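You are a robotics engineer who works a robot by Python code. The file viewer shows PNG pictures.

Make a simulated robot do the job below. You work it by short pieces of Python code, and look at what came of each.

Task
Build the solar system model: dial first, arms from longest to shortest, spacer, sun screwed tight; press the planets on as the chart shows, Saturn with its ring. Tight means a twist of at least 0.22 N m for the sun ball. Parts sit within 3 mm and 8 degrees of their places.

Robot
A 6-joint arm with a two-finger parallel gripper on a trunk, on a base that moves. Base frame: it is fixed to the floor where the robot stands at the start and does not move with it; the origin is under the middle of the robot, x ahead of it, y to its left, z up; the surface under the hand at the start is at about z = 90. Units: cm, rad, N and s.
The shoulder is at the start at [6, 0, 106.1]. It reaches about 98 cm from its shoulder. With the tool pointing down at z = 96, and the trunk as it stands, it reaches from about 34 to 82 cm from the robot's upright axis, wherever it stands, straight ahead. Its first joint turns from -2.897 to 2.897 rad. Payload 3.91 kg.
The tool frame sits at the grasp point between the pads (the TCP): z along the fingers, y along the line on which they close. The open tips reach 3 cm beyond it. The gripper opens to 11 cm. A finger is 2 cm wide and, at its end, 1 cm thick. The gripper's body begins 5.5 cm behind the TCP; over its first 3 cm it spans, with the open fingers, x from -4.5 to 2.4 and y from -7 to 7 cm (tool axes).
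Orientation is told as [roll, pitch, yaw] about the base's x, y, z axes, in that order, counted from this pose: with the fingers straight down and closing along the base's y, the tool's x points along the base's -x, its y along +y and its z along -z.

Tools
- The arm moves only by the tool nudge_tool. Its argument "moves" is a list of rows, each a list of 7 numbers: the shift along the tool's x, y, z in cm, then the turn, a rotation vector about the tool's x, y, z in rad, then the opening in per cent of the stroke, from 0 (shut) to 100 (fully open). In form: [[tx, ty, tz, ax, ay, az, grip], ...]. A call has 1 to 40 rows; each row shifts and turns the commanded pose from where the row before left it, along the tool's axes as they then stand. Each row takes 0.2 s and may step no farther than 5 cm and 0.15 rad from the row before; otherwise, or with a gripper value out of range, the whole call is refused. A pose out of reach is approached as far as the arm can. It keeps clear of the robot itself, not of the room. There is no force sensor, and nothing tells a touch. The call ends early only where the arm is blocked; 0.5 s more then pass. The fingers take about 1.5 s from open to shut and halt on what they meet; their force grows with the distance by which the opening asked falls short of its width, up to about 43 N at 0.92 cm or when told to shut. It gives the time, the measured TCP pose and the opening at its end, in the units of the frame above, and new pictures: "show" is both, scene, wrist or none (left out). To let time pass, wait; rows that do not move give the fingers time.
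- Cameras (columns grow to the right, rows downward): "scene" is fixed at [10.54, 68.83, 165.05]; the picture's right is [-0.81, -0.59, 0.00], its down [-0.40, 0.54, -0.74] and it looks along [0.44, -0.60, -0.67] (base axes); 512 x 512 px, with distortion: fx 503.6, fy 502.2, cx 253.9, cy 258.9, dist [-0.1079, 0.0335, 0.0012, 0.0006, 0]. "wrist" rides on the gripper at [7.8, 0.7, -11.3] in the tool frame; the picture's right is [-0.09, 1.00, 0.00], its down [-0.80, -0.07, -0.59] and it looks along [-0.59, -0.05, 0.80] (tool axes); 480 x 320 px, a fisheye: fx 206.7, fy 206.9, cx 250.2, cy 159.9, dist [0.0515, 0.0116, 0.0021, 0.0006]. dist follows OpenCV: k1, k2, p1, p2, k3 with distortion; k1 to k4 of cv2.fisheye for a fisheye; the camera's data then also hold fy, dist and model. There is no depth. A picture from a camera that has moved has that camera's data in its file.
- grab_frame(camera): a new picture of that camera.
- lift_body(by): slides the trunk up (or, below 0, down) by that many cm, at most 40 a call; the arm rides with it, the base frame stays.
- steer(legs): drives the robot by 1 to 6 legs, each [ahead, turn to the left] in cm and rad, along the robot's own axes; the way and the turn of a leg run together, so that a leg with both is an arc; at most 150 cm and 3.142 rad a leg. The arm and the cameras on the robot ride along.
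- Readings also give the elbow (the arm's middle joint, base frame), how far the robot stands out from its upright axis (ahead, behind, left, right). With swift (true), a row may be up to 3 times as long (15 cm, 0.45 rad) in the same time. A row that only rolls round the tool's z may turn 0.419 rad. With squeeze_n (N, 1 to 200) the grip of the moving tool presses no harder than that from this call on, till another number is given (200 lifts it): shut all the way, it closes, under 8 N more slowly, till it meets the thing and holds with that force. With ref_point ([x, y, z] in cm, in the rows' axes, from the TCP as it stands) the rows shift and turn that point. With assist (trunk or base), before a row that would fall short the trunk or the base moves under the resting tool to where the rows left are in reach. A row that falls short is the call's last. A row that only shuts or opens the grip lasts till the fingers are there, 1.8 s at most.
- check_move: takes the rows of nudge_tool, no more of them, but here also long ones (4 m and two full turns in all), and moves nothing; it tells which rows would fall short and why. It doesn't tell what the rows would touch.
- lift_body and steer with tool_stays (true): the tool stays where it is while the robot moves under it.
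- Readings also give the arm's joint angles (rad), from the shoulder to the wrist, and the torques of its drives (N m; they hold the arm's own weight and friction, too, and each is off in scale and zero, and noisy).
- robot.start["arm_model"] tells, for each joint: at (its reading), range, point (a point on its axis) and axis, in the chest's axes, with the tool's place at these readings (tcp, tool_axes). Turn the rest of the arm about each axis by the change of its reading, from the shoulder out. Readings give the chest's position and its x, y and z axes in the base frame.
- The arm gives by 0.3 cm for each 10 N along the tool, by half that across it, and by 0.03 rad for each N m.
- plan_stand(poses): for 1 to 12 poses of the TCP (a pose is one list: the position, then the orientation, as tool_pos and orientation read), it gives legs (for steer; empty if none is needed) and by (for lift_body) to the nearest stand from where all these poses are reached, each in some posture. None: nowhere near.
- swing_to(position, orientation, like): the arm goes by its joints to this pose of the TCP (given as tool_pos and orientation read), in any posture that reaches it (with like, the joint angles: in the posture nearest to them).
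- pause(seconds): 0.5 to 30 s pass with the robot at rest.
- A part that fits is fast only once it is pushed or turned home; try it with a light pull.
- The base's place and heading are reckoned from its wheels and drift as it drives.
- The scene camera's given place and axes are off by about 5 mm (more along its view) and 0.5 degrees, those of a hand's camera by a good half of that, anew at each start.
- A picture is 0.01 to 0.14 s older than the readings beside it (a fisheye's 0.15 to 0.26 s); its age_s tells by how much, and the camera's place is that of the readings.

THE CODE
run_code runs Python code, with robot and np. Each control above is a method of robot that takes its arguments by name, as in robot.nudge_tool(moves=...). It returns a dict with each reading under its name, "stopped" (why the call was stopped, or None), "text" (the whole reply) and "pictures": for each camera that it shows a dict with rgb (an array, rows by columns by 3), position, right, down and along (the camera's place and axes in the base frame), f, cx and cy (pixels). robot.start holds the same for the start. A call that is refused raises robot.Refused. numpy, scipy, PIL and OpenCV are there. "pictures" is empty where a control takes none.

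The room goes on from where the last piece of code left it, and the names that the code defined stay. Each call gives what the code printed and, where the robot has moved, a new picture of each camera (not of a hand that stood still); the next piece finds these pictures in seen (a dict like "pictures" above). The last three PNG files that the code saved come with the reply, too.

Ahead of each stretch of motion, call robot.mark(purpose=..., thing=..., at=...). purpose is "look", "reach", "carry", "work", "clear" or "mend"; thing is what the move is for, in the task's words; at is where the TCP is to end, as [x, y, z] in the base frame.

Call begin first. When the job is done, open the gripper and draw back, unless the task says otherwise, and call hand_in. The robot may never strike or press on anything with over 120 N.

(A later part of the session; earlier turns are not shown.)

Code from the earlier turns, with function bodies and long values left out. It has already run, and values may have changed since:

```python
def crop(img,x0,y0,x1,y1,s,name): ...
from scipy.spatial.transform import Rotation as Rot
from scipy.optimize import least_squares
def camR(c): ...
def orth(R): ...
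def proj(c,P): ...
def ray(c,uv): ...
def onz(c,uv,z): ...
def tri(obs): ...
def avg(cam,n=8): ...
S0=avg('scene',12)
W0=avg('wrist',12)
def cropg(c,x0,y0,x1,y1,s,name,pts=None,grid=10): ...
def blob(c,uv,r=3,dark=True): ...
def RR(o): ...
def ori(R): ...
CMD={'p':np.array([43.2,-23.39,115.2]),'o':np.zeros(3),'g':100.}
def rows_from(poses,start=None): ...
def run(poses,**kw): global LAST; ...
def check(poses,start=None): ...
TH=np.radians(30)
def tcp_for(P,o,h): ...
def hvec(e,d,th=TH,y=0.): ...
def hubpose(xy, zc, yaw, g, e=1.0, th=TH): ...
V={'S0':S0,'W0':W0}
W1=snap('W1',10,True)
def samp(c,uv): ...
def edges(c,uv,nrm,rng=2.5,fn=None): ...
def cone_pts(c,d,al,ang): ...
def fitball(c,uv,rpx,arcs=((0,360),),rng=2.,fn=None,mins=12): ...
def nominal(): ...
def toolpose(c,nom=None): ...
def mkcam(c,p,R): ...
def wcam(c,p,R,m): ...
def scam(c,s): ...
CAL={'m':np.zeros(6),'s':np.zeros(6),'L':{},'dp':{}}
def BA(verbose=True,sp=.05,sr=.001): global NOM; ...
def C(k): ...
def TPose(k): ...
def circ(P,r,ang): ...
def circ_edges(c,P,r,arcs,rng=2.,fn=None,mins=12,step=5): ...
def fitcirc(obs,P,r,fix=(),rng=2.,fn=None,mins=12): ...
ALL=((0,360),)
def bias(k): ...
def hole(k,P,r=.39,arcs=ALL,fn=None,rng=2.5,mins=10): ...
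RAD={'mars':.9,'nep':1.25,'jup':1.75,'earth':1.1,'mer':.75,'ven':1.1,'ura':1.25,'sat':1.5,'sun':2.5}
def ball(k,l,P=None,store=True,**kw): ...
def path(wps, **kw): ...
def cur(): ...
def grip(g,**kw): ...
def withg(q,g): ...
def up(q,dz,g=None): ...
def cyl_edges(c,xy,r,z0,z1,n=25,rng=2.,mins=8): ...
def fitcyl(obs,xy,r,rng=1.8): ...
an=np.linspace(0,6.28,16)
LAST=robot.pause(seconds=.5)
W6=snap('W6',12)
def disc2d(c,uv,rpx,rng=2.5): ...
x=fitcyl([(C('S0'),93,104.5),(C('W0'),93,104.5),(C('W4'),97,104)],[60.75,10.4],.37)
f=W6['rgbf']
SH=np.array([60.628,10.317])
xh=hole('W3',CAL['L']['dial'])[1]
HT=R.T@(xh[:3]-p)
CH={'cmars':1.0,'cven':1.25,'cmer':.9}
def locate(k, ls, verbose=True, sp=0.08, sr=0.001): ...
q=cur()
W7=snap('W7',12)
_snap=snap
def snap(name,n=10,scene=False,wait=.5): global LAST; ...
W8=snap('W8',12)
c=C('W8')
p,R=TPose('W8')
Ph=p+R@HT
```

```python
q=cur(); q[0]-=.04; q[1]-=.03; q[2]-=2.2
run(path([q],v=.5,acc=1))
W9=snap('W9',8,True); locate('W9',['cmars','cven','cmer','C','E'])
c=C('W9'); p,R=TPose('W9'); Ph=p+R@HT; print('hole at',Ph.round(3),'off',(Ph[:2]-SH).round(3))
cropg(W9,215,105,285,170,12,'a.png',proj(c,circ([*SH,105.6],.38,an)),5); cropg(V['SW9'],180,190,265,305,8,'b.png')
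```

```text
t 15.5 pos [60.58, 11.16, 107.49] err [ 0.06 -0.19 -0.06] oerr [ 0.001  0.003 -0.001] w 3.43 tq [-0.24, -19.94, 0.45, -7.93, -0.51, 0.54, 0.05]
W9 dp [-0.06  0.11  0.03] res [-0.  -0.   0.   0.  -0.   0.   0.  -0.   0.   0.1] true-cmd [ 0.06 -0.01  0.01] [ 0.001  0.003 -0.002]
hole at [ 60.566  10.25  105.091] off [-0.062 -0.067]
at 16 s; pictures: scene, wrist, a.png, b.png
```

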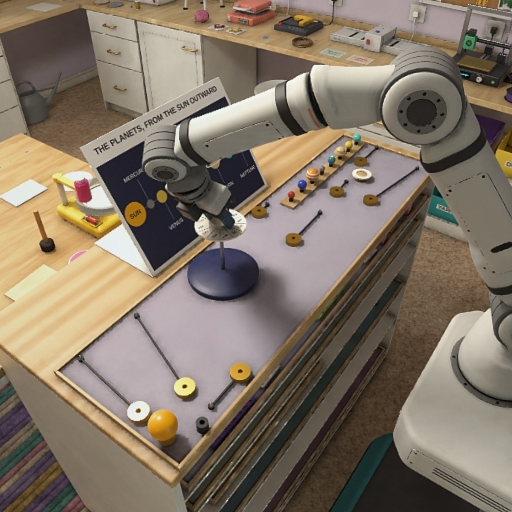

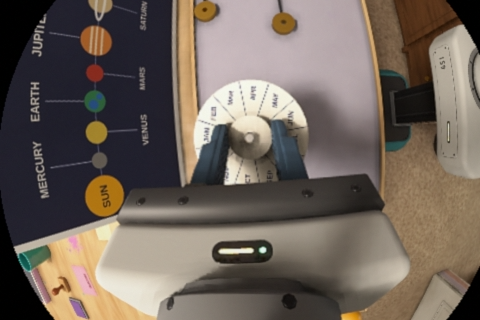

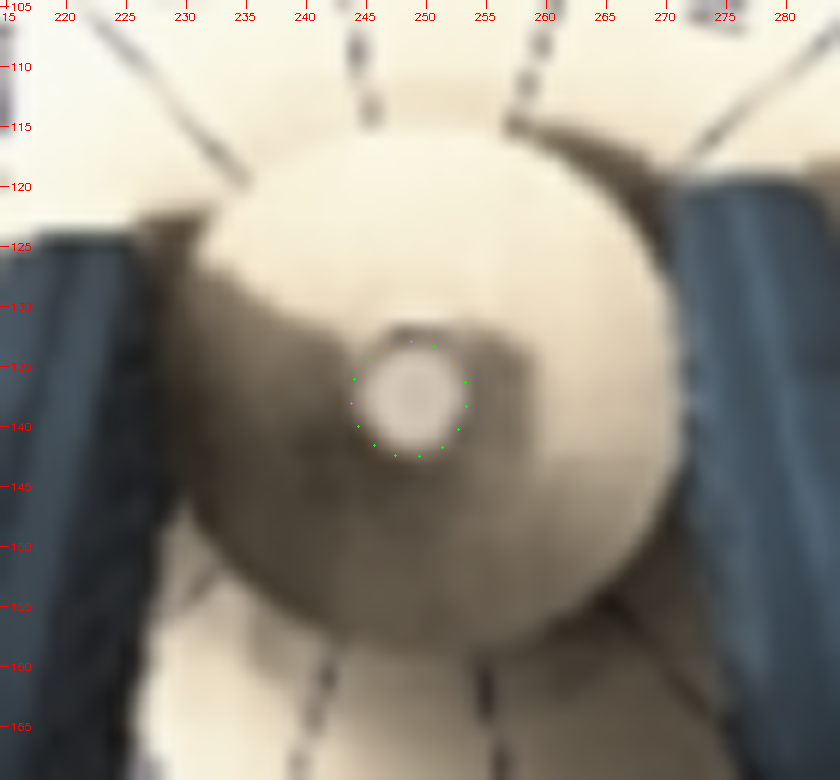

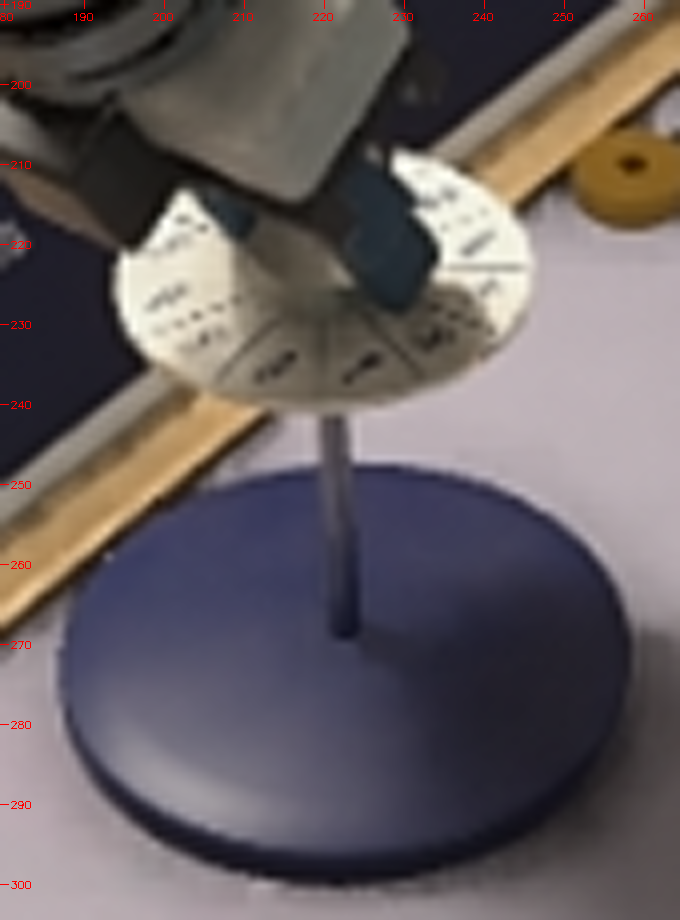

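```python
cS=C('S0'); d=cS['position'][:2]-SH; d/=np.linalg.norm(d)
r_=ray(cS,(222.6,269.4))[0]; Q=SH+.38*d; t=(Q-cS['position'][:2])@r_[:2]/(r_[:2]@r_[:2]); ZB=(cS['position']+t*r_)[2]; print('base top',ZB)
print('base rim',fitcirc([(cS,((-140,40),)),(C('W4'),((-85,30),))],[*SH,91.5],7.5,fix=(0,1))[::2])
q=cur(); q[0]+=.02; q[1]+=.04; q[2]-=(Ph[2]-(ZB+1.3+.9))
run(path([q],v=2.2,acc=2))
W10=snap('W10',8,True); locate('W10',['cmars','cven','cmer','C'])
c=C('W10'); p,R=TPose('W10'); Ph=p+R@HT; print('hole at',Ph.round(3),'off',(Ph[:2]-SH).round(3))
cropg(W10,140,60,340,190,6,'a.png',proj(c,circ([*SH,105.7],.38,an)),10); cropg(V['SW10'],170,200,275,305,8,'b.png')
```

```text
base top 92.39435747444749
base rim (array([60.628     , 10.317     , 91.63228921,  7.47181362]), 0.15)
t 17.8 pos [60.51, 11.33, 97.02] err [-0.03 -0.06 -0.03] oerr [-0.004  0.005 -0.001] w 3.43 tq [-1.58, -20.77, 0.2, -5.39, 0.86, 0.95, -0.05]
skip cmars (array([30.46710031, 52.21854552]), np.float64(10.91898178092549), np.float64(0.023326620500856876), np.int64(5))
W10 dp [-0.35 -0.32  0.26] res [ 1.1  0.6 -0.   0.1 -0.8 -1.7] true-cmd [-0.36 -0.34  0.31] [0.003 0.024 0.014]
hole at [60.172  9.91  94.918] off [-0.456 -0.407]
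at 18 s; pictures: scene, wrist, a.png, b.png
```

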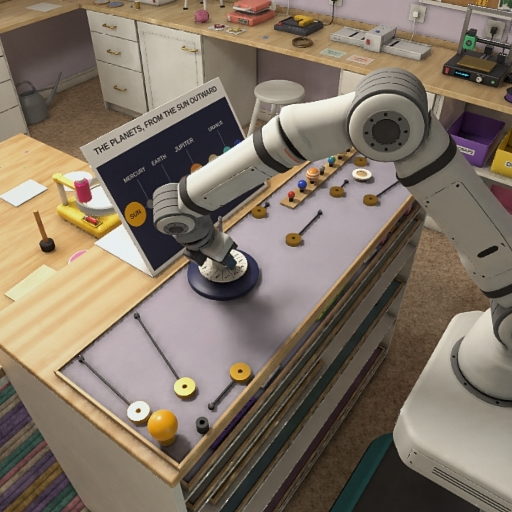

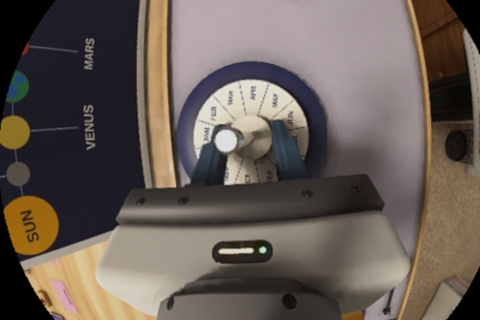

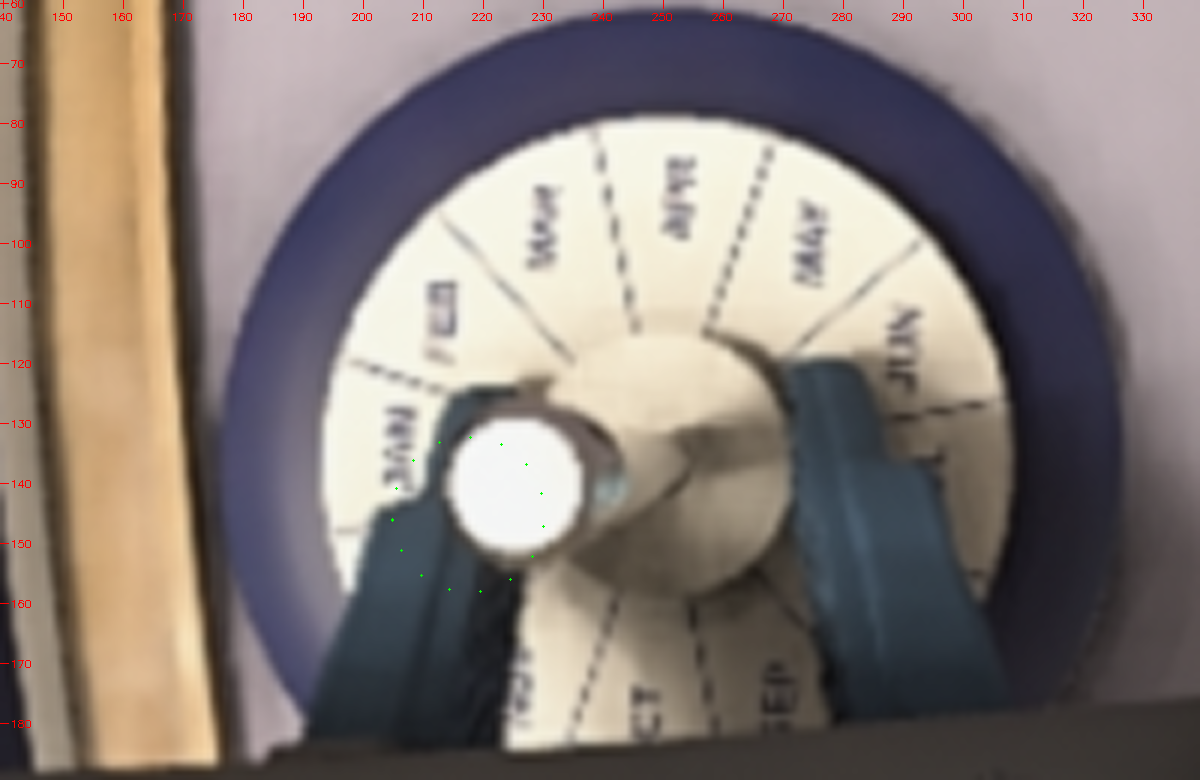

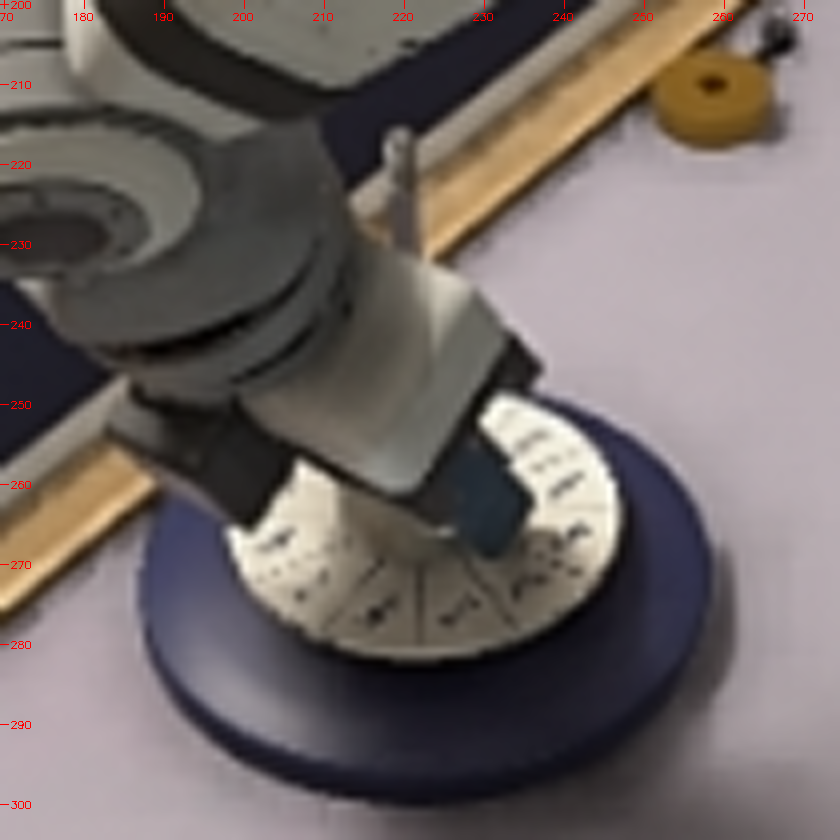

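```python
print(W10['lm']); W10['lm'].pop('C'); CAL['dp'].pop('W10'); W10['lm']={}
locate('W10',['cven','cmer'])
c=C('W10'); p,R=TPose('W10'); Ph=p+R@HT; print('hole at',Ph.round(3),'off',(Ph[:2]-SH).round(3))
print('top',fitcirc([(c,ALL)],onz(c,(225.7,140.3),105.7)[0],.32,fix=(2,),rng=3)[::2], c['position'])
print('base rim',fitcirc([(c,((-170,-10),))],[*SH,91.63],7.47,fix=(2,))[::2])
```

```text
{'cven': array([ 12.82169413, 131.91239996]), 'cmer': array([ 17.73758177, 173.5330707 ]), 'C': array([185.40863656, -28.37274437])}
W10 dp [-0.02  0.02  0.  ] res [ 0. -0. -0.  0.] true-cmd [-0.04 -0.    0.05] [-0.004  0.002 -0.001]
hole at [60.499 10.298 94.635] off [-0.129 -0.019]
top (array([ 60.59980109,  10.33704404, 105.7       ,   0.31385917]), 0.09) [ 59.62051614  10.28948464 111.38812979]
base rim (array([60.59583412, 10.30492603, 91.63      ,  7.48394786]), 0.07)
at 18 s; pictures: none, as the robot has not moved
```

```python
q=cur(); q[0]+=.08; q[2]-=.95
run(path([q],v=.5,acc=1))
W11=snap('W11',8,True); print(LAST['joint torques']); locate('W11',['cmer'])
c=C('W11'); p,R=TPose('W11'); Ph=p+R@HT; print('hole at',Ph.round(3),'off',(Ph[:2]-SH).round(3))
print('base rim',fitcirc([(c,((-170,-10),))],[*SH,91.63],7.48,fix=(3,))[::2])
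print('disc in scene',fitcirc([(C('SW11'),((90,220),))],[*SH,92.8],5,fix=(0,1,3))[::2],fitcirc([(C('SW10'),((90,220),))],[*SH,93.7],5,fix=(0,1,3))[::2])
```

```text
t 19.1 pos [60.48, 11.37, 96.0] err [-0.14 -0.02 -0.1 ] oerr [ 0.002 -0.003 -0.002] w 3.43 tq [0.21, -21.94, 0.36, -6.78, -0.53, 0.45, 0.03]
[-0.02, -22.0, 0.4, -6.98, -0.45, 0.54, 0.02]
skip cmer (array([  5.59256661, 176.66966459]), np.float64(12.75300746216816), np.float64(0.0481947180634652), np.int64(43))
Traceback (most recent call last):
  File "code27", line 4, in <module>
    W11=snap('W11',8,True); print(LAST['joint torques']); locate('W11',['cmer'])
                                                          ~~~~~~^^^^^^^^^^^^^^^^
  File "code22", line 22, in locate
    o=least_squares(f,np.zeros(6),x_scale=[1,1,1,.01,.01,.01]); CAL['dp'][k]=o.x
  File "code22", line 20, in f
    e=proj(wcam(c,p+d[:3],Rot.from_rotvec(d[3:]).as_matrix()@R,CAL['m']),[CAL['L'][l] for l in ls])-np.array([c['lm'][l] for l in ls])
      ~~~~^^^^^^^^^^^^^^^^^^^^^^^^^^^^^^^^^^^^^^^^^^^^^^^^^^^^^^^^^^^^^^^^^^^^^^^^^^^^^^^^^^^^^^^^^
  File "code2", line 8, in proj
    P=np.atleast_2d(np.array(P,float)); q=(P-c['position'])@orth(camR(c)).T
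                                           ~^~~~~~~~~~~~~~
ValueError: operands could not be broadcast together with shapes (1,0) (3,)
at 20 s; pictures: scene, wrist
```

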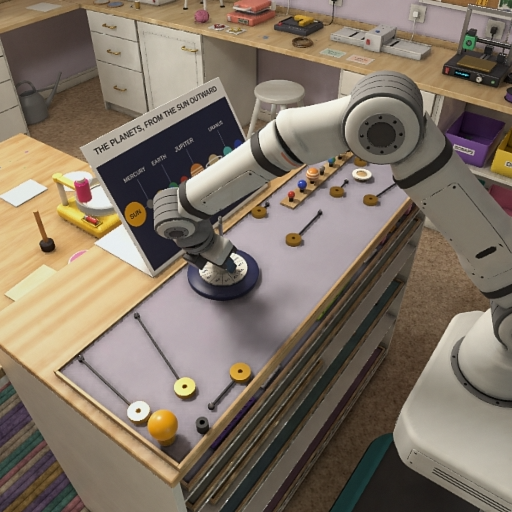

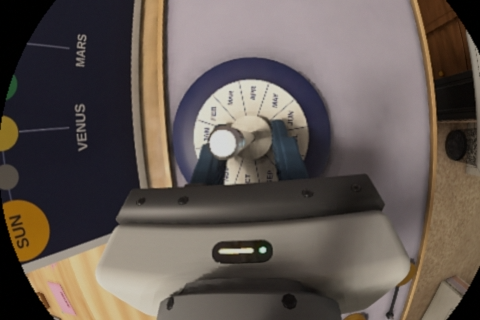

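```python
c=C('W11'); p,R=TPose('W11'); Ph=p+R@HT; print('hole at',Ph.round(3),'off',(Ph[:2]-SH).round(3))
print('base rim',fitcirc([(c,((-170,-10),))],[*SH,91.63],7.48,fix=(3,))[::2])
print('disc in scene',fitcirc([(C('SW11'),((90,220),))],[*SH,92.8],5,fix=(0,1,3))[::2],fitcirc([(C('SW10'),((90,220),))],[*SH,93.7],5,fix=(0,1,3))[::2])
cropg(V['SW11'],170,220,275,305,10,'b.png')
print('dial on table',fitcirc([(C('S0'),ALL),(C('W1'),((-130,130),)),(C('W2'),((-160,-10),))],[46,-13.17,90.8],5)[::2])
```

```text
hole at [60.474 10.276 93.62 ] off [-0.154 -0.041]
base rim (array([60.53468187, 10.30200875, 91.66697621,  7.48      ]), 0.12)
disc in scene (array([60.628     , 10.317     , 92.48000634,  5.        ]), 0.25) (array([60.628     , 10.317     , 93.31898818,  5.        ]), 0.22)
dial on table (array([ 45.98191959, -13.18629786,  90.86524793,   4.99815272]), 0.09)
at 20 s; pictures: b.png
```

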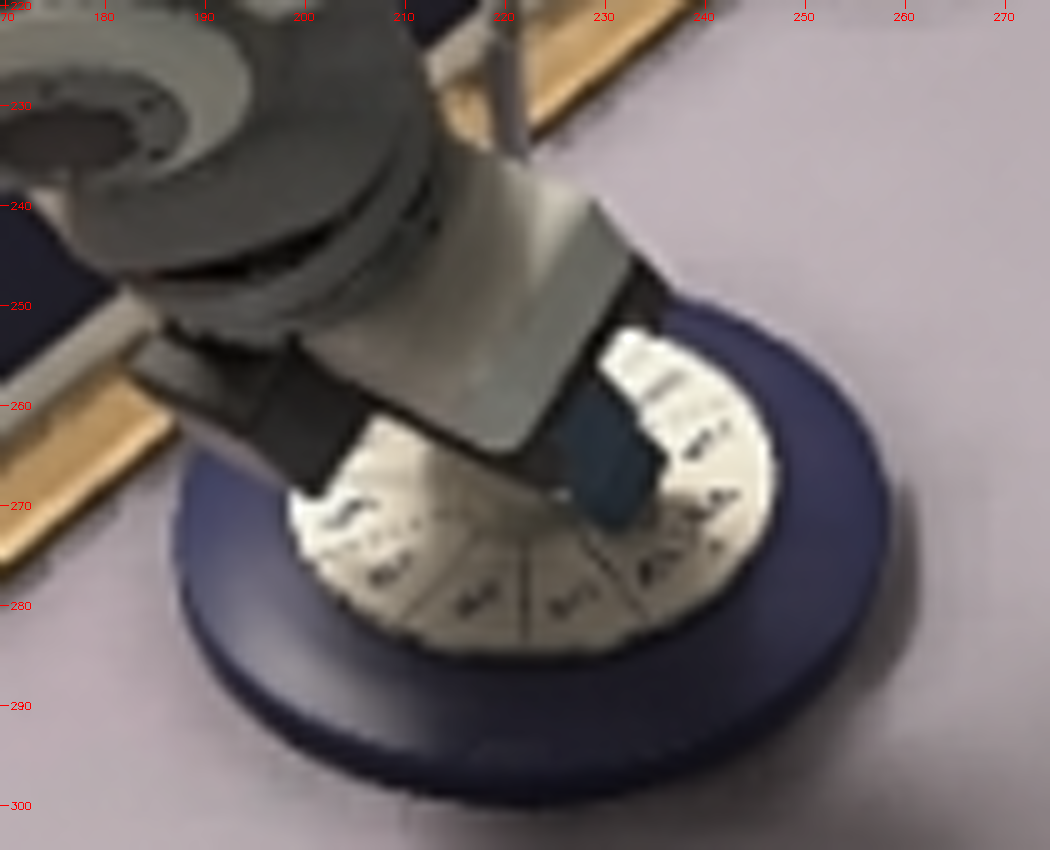

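```python
rad=np.radians
SH=np.array([60.61,10.32])
robot.mark(purpose='clear',thing='dial',at=[60.6,11.4,110.5])
q0=withg(cur(),50)
hovA=hubpose(CAL['L']['A'][:2],93.0,rad(100),50)
run([q0])
robot.mark(purpose='reach',thing='longest arm',at=[round(float(x),1) for x in up(hovA,-2.4)[:3]])
run(path([up(q0,17.5),up(hovA,7),hovA],blend=[3.5,5]))
A1=snap('A1',10,True); print(bias('A1'))
c=C('A1'); pr=proj(c,np.array(list(CAL['L'].values())))
cropg(A1,0,0,480,200,3,'a.png',pr,grid=20); cropg(A1,180,70,320,190,8,'b.png',pr); cropg(V['SA1'],170,200,275,305,8,'c.png')
```

```text
t 20.4 pos [60.5, 11.37, 96.0] err [-0.12 -0.02 -0.1 ] oerr [ 0.002 -0.003 -0.002] w 5.46 tq [-0.04, -21.31, 0.37, -6.8, -0.45, 0.48, 0.03]
t 24.5 pos [47.18, -31.22, 96.14] err [ 0.01 -0.41  0.04] oerr [ 0.001 -0.004 -0.003] w 5.46 tq [-0.53, -16.63, 0.4, -6.33, -0.39, 0.21, 0.08]
(array([ 0.05204062, -0.3179941 ,  0.11091156]), array([ 0.00183219, -0.00412051, -0.00260545]))
at 25 s; pictures: scene, wrist, a.png, b.png, c.png
```

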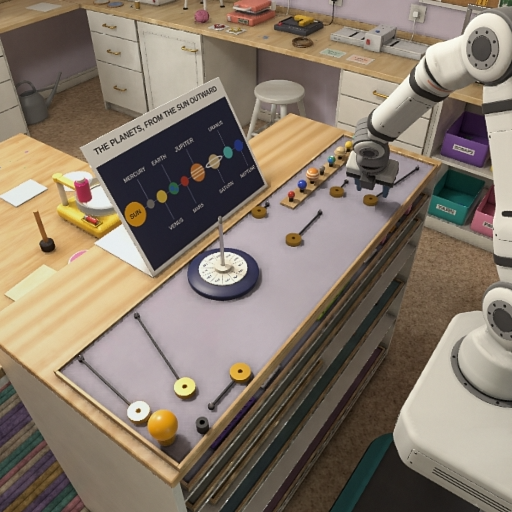

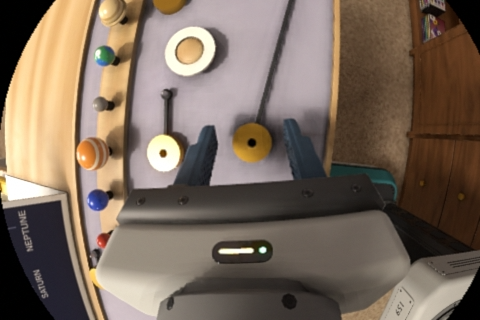

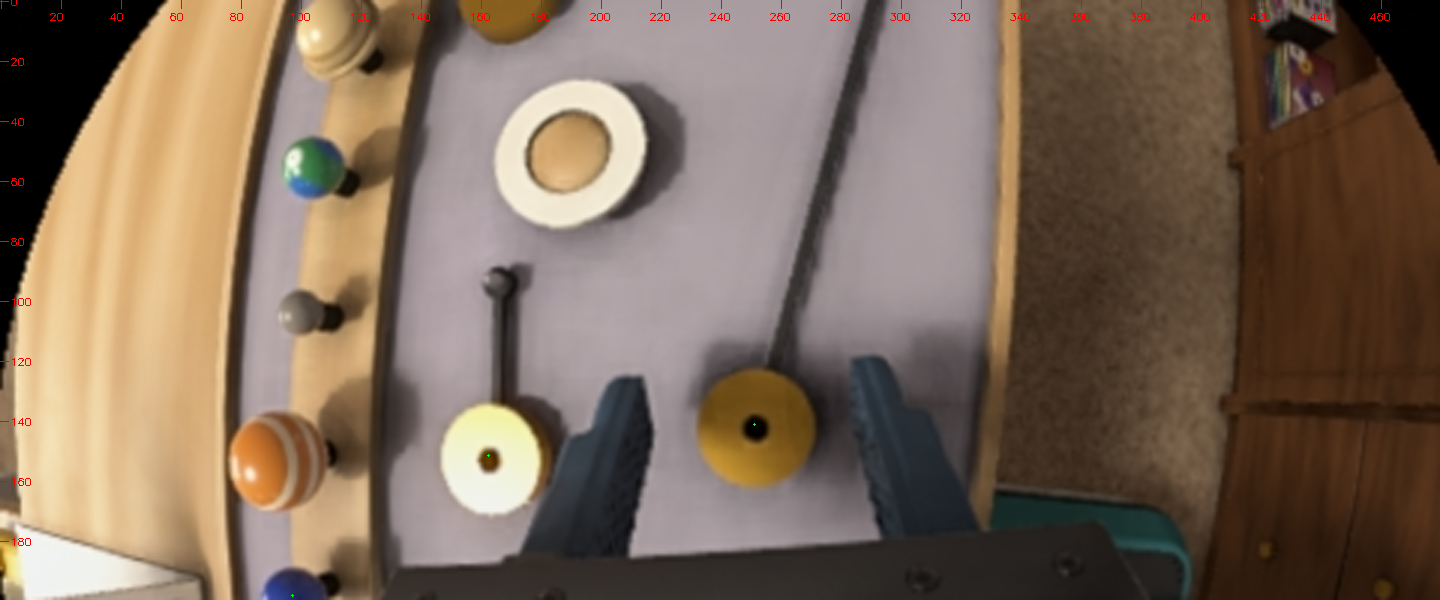

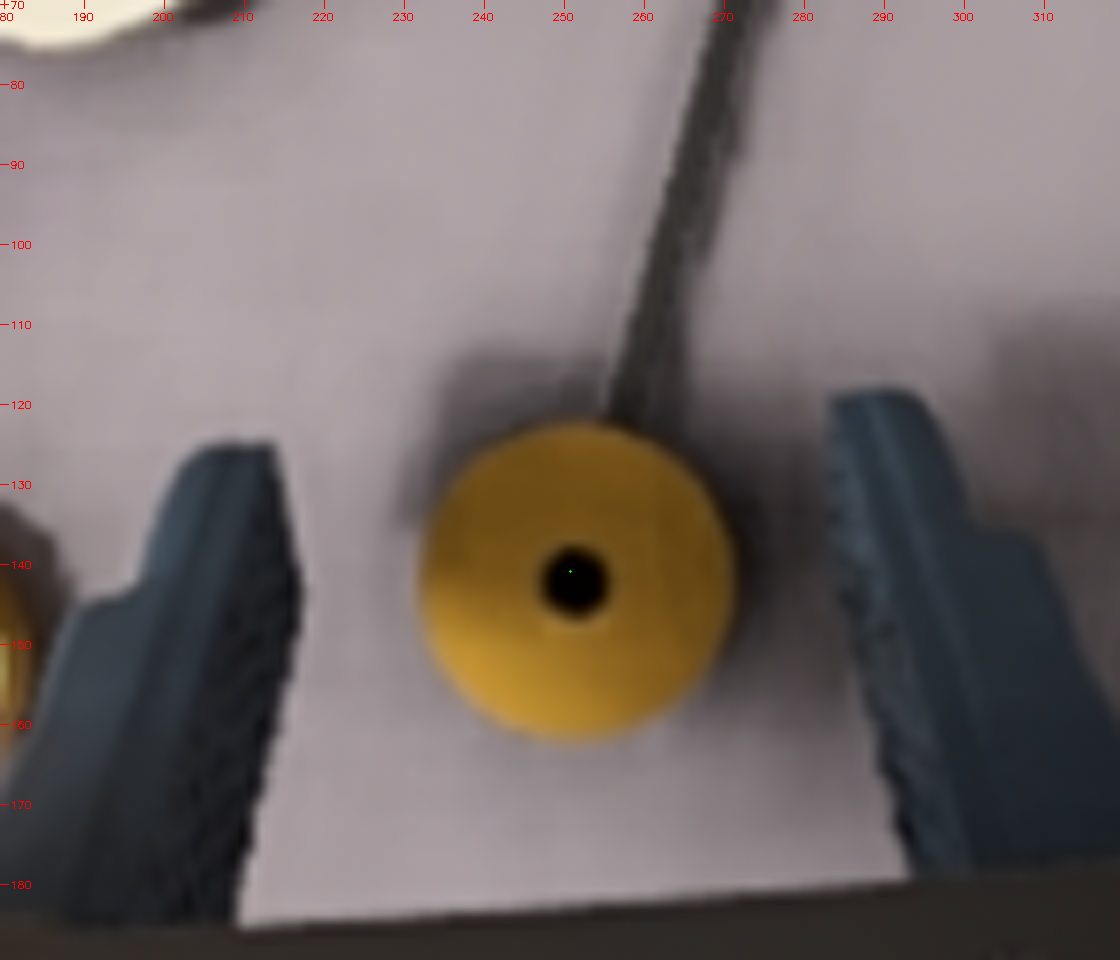

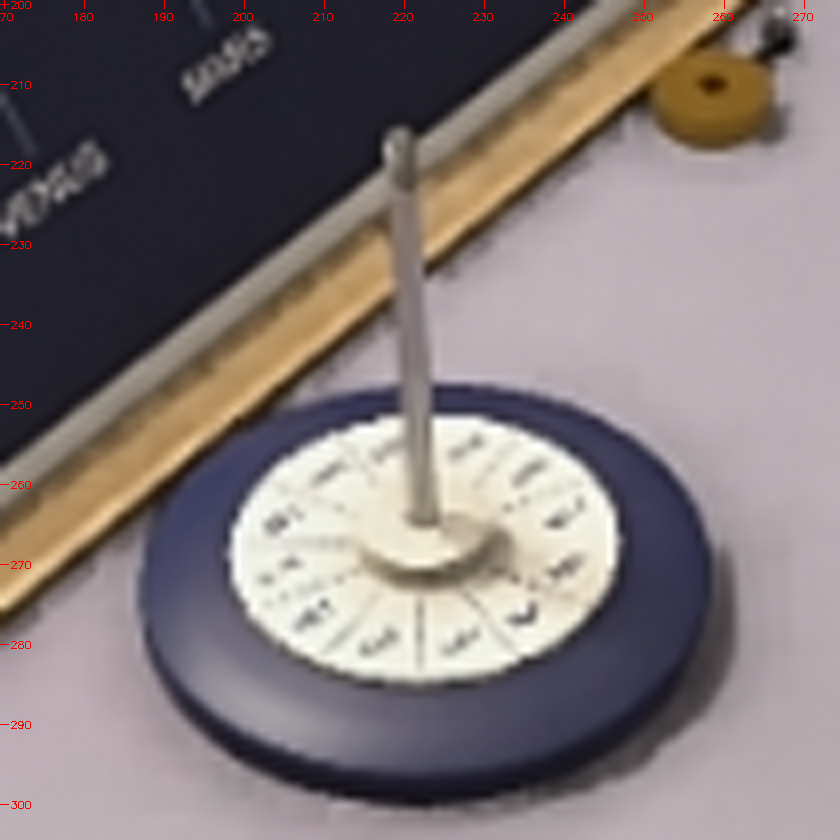

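```python
print(LAST['text'])
RAD.update(mars=.87,nep=1.17,jup=1.7,earth=1.05,mer=.72)
A1['lm']={'A':blob(A1,(251.5,142.2),5),'B':blob(A1,(163,152.8),4)}
for l,u,rp in (('earth',(104.3,55.5),9),('mer',(100,103.7),6.7),('jup',(92,153.5),15)):
    uv,al,e,res=fitball(A1,u,rp); A1['lm'][l]=uv; print(l,uv,al*207,len(e),res)
for c,L in ((W0,{'earth':((185.3,175.3),4.4),'mer':((207,173),3.1)}),(S0,{'earth':((331,159.2),3.8),'mer':((321.7,168),2.6)})):
    for l,(u,rp) in L.items():
        uv,al,e,res=fitball(c,u,rp,rng=1.2); print(l,uv,al*c['f'],len(e),res); c['lm'][l]=uv
S0['lm']['earth']=np.array([331.05,159.3]); W1['lm']['jup']=np.array([117.,27.85]); W0['lm']['jup']=np.array([229.2,174.5])
BA(1,sp=.08)
print('disc on base',fitcirc([(C('SA1'),ALL)],[*SH,92.8],5,fix=(3,))[::2],fitcirc([(C('SA1'),ALL)],[*SH,92.8],5,fix=(0,1,3))[::2])
x=fitcyl([(C('S0'),93,104.5),(C('W0'),93,104.5),(C('W4'),97,104)],[60.65,10.35],.37); print('shaft',x.round(3),bias('A1'))
cropg(A1,150,15,235,110,12,'a.png')
```

```text
clock: 25.0
tool_pos: [47.19, -31.17, 96.14]
orientation: [0.001, 0.52, 1.742]
width: 5.46
joint angles: [0.49, 0.412, 0.0, 2.084, -0.955, 0.503, -1.412]
joint torques: [-0.14, -16.88, 0.5, -6.4, -0.26, 0.23, -0.03]
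elbow: [23.29, -9.4, 141.43]
trunk travel left (down, up): [-48.6, 12.4]
robot x, y, heading: [0.22, 0.05, -0.002]
stands out: [52.6, 26.0, 26.3, 34.0]
chest position: [-0.03, 0.02, 106.01]
chest axes: [[1.0, 0.0, -0.0001], [0.0, 1.0, 0.0], [0.0001, 0.0, 1.0]]
earth [104.52692285  55.61158982] 8.739524768007866 58 0.16756901215023134
mer [100.05812948 103.76460235] 6.683632655588805 56 0.15321583952634565
jup [ 92.43516864 153.11328747] 14.770334482321067 56 0.24597166288627825
earth [185.16996563 175.39765876] 4.456192731170504 56 0.09584543015051805
mer [206.96585758 173.15794793] 3.486689108248591 44 0.11122399919984804
earth [331.11741354 160.07854177] 3.4590140419995983 50 0.1631598054577268
mer [321.83939038 168.05693879] 2.7259568660076248 52 0.08652726710935843
S0 {} rms 0.06
W0 {} rms 0.12
W1 {} rms 0.1
W2 {} rms 0.05
W4 {} rms 0.05
W5 {} rms 0.03
W6 {} rms 0.07
W8 {} rms 0.02
W9 {} rms 0.05
W10 {} rms 0.01
A1 {} rms 0.04
fing [[-0.3, 0.2], [-0.3, 0.3], [-0.1, 0.3], [0.2, 0.1], [0.1, -0.2], [0.5, 0.4], [0.3, -0.1], [-0.2, -0.6], [-0.1, -0.3], [0.2, 0.4], [-0.2, -0.1], [-0.3, -0.5]]
cost 21.7 m [ 0.3527  0.1497 -0.4563  0.0023  0.0013 -0.0005] [0.0675 0.0339 0.1137 0.0016 0.0018 0.0015] 
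s [ 0.2824 -0.8607 -0.8097  0.0042 -0.0058 -0.0051] fing [0.92 3.   0.04]
dp {'W0': [0.01, -0.05, -0.01], 'W1': [-0.05, 0.08, -0.04], 'W2': [0.05, 0.03, 0.05], 'W4': [-0.02, -0.1, -0.04], 'W5': [-0.01, 0.02, 0.02], 'W6': [0.07, 0.07, -0.01], 'W8': [-0.01, -0.04, 0.04], 'W9': [-0.05, 0.09, 0.02], 'W10': [-0.01, -0.01, -0.0], 'A1': [0.02, -0.08, -0.01]}
mars [ 62.99 -19.57  93.17] [0.07 0.06 0.14]
nep [ 62.99 -24.56  93.47] [0.08 0.06 0.14]
dial [ 45.97 -13.16  91.79] [0.04 0.05 0.14]
A [ 47.3  -31.77  91.62] [0.05 0.06 0.13]
B [ 55.89 -29.99  91.63] [0.06 0.06 0.13]
C [ 66.89 -11.38  91.61] [0.05 0.05 0.13]
D [42.68 28.19 91.63] [0.09 0.1  0.13]
E [54.6  -7.53 91.62] [0.04 0.05 0.13]
cmars [ 78.94   0.43 101.73] [0.13 0.08 0.18]
cven [ 78.95   7.78 101.74] [0.1  0.06 0.15]
cmer [ 78.96  11.14 101.72] [0.1  0.06 0.15]
earth [ 62.97 -39.54  93.37] [0.11 0.09 0.16]
mer [ 62.93 -34.54  93.14] [0.09 0.07 0.15]
jup [ 63.   -29.55  93.89] [0.07 0.06 0.13]
disc on base (array([60.33442665, 10.57744961, 93.00563345,  5.        ]), 0.08) (array([60.61      , 10.32      , 92.65494289,  5.        ]), 0.17)
[(24, np.float64(-0.34)), (24, np.float64(-0.16))]
[(24, np.float64(-0.09)), (25, np.float64(-0.19))]
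[(25, np.float64(0.04)), (25, np.float64(0.08))]
shaft [60.636 10.289  0.375] (array([ 0.07078139, -0.39393675,  0.10313864]), array([ 0.00184719, -0.0038055 , -0.00299717]))
at 25 s; pictures: a.png
```

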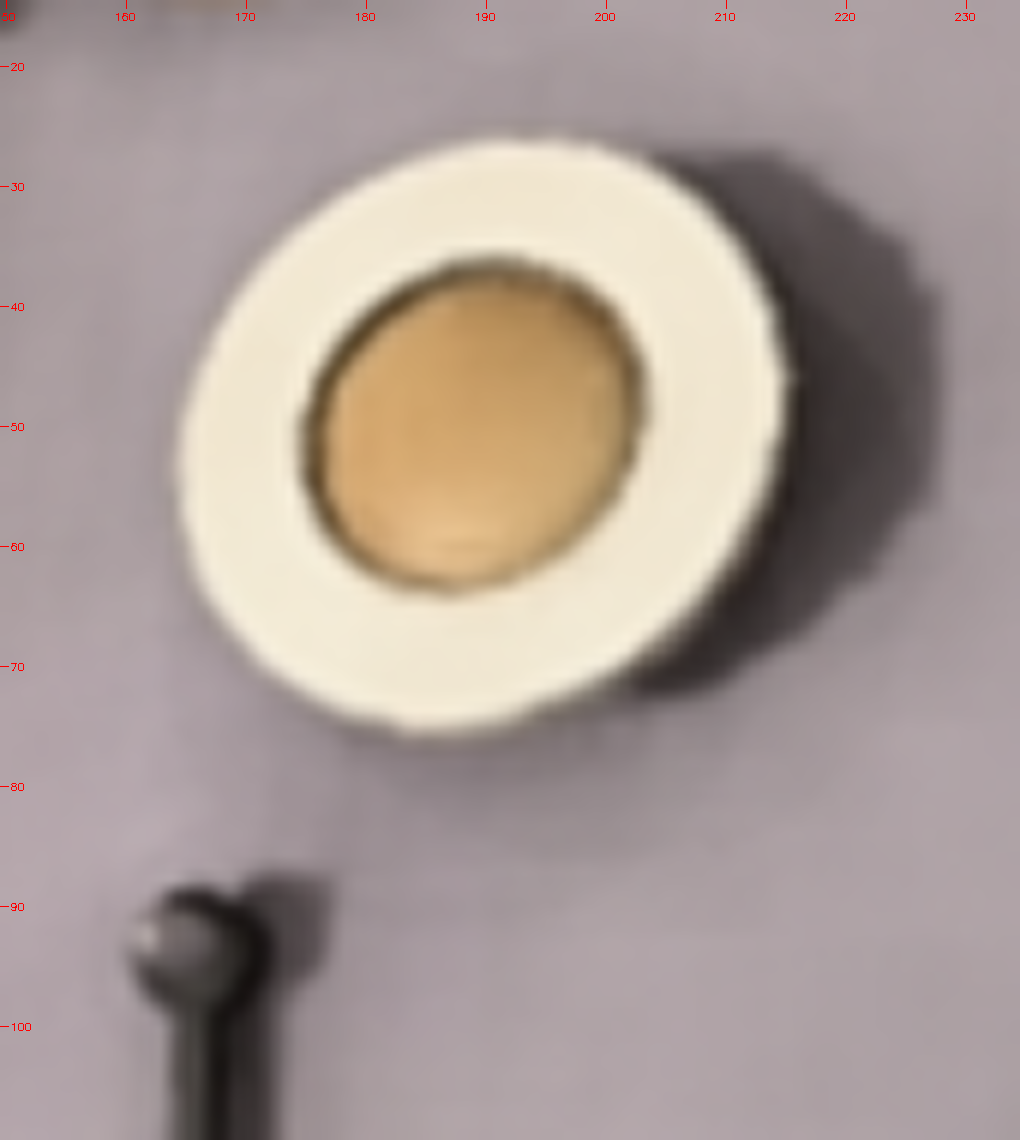

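```python
def hubfit(k,P,arcs=ALL,r=1.8,fix=(2,)):
    c=C(k); x,E,res=fitcirc([(c,arcs)],P,r,fix=fix,rng=3,mins=8); return x,res,len(E[0])
def tograsp(k,P,e=1.05,d=2.2,keep=1.0):
    p,R=TPose(k); want=np.array(P)-RR(CMD['o'])@hvec(e,d); b=bias(k)[0]
    q=cur(); q[:3]=want-keep*b; print('shift',(q[:3]-cur()[:3]).round(2)); return q
print(hubfit('A1',CAL['L']['A']))
q=tograsp('A1',CAL['L']['A'],keep=.5)
run(path([q],v=1.2))
A2=snap('A2',6); locate('A2',['A','B','earth','mer'])
p,R=TPose('A2'); h=R.T@(CAL['L']['A']-p); print('hub in tool',h.round(2),'e',h@hvec(1,0),'d',h@hvec(0,1))
```

```text
(array([ 47.29801193, -31.76470721,  91.62046723,   1.7916269 ]), 0.08, 71)
shift [-0.09  0.27 -2.33]
t 26.0 pos [47.25, -30.71, 93.95] err [ 0.17 -0.17  0.18] oerr [ 0.002 -0.002 -0.004] w 5.45 tq [-0.35, -15.09, 0.37, -4.69, 0.03, 0.39, 0.12]
A2 earth [89.59 44.07] d [-0.56  0.34] r 1.052 59 0.13
A2 mer [83.88 96.42] d [-0.66  0.3 ] r 0.768 55 0.13
A2 dp [-0.06 -0.06 -0.03] res [-0.  -0.2  0.1  0.2 -0.  -0.   0.   0.1] true-cmd [ 0.1  -0.23  0.12] [ 0.001 -0.001 -0.004]
hub in tool [-0.26  0.05  2.47] e 1.0107770041875175 d 2.2658960593276345
at 27 s; pictures: scene, wrist
```

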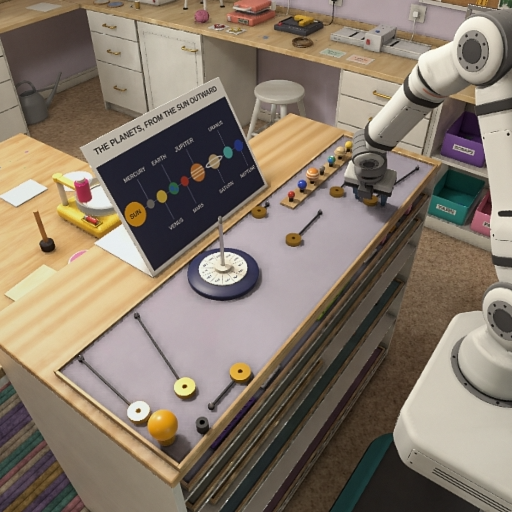

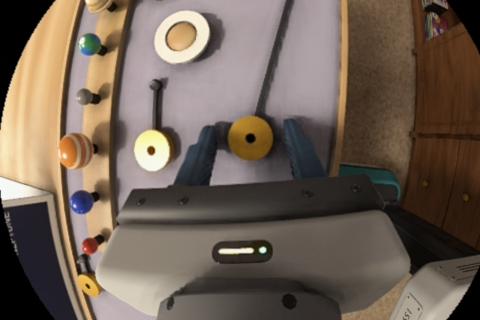

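```python
grip(0,squeeze_n=40)
A3=snap('A3',8); locate('A3',['B','earth','mer'])
x,res,n=hubfit('A3',CAL['L']['A'],r=.39); x2=hubfit('A3',CAL['L']['A'],arcs=((-130,-30),(50,150)))[0]; p,R=TPose('A3'); HT=R.T@(x[:3]-p); print(x.round(3),x2.round(3),HT.round(3))
SH=np.array([60.62,10.30]); B0=np.array([.08,.02,.02])
def overshaft(yaw,z=107.5,b=B0):
    o=np.array([0,TH,yaw]); return np.r_[tcp_for([*SH,z],o,HT)-b,o,0]
robot.mark(purpose='carry',thing='longest arm',at=[61.2,11.1,97.2])
q0=cur(); q=overshaft(rad(55))
run(path([up(q0,14),up(q,2.5),q],blend=[8,2.5]))
A4=snap('A4',12,True)
c=C('A4'); pr=proj(c,np.array(list(CAL['L'].values()))); print(bias('A4'),dict(zip(CAL['L'],pr.round(0).tolist())))
cropg(A4,0,0,480,240,3,'a.png',pr,grid=20); cropg(A4,200,90,300,185,11,'b.png',proj(c,circ([*SH,105.7],.38,an))); cropg(V['SA4'],190,150,370,300,6,'c.png')
```

```text
t 27.5 pos [47.2, -30.62, 93.85] err [ 0.12 -0.08  0.08] oerr [-0.001  0.006  0.002] w 3.24 tq [0.37, -13.65, 0.38, -3.11, 0.15, 0.38, 0.09]
A3 earth [91.77 42.22] d [0.41 1.45] r 1.055 59 0.19
A3 mer [85.36 94.31] d [0.48 1.55] r 0.772 56 0.14
A3 dp [ 0.03 -0.13  0.05] res [ 0.   0.  -0.   0.   0.  -0.1] true-cmd [ 0.13 -0.09  0.18] [0.001 0.008 0.003]
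[ 47.389 -31.744  91.62    0.382] [ 47.4   -31.738  91.62    1.797] [-0.203  0.02   2.577]
t 31.6 pos [61.12, 11.33, 109.84] err [-0.07  0.15  0.03] oerr [-0.001  0.001  0.004] w 3.24 tq [0.53, -23.36, 0.29, -7.82, -0.35, 0.61, -0.02]
(array([0.01941597, 0.1375926 , 0.05578077]), array([-0.0011482 ,  0.00210463,  0.00397097])) {'mars': [138.0, 19.0], 'nep': [126.0, 5.0], 'dial': [234.0, -15.0], 'A': [175.0, -56.0], 'B': [146.0, -27.0], 'C': [148.0, 65.0], 'D': [396.0, 154.0], 'E': [214.0, 33.0], 'cmars': [100.0, 169.0], 'cven': [131.0, 212.0], 'cmer': [147.0, 232.0], 'earth': [99.0, -28.0], 'mer': [108.0, -18.0], 'jup': [114.0, -9.0]}
at 32 s; pictures: scene, wrist, a.png, b.png, c.png
```

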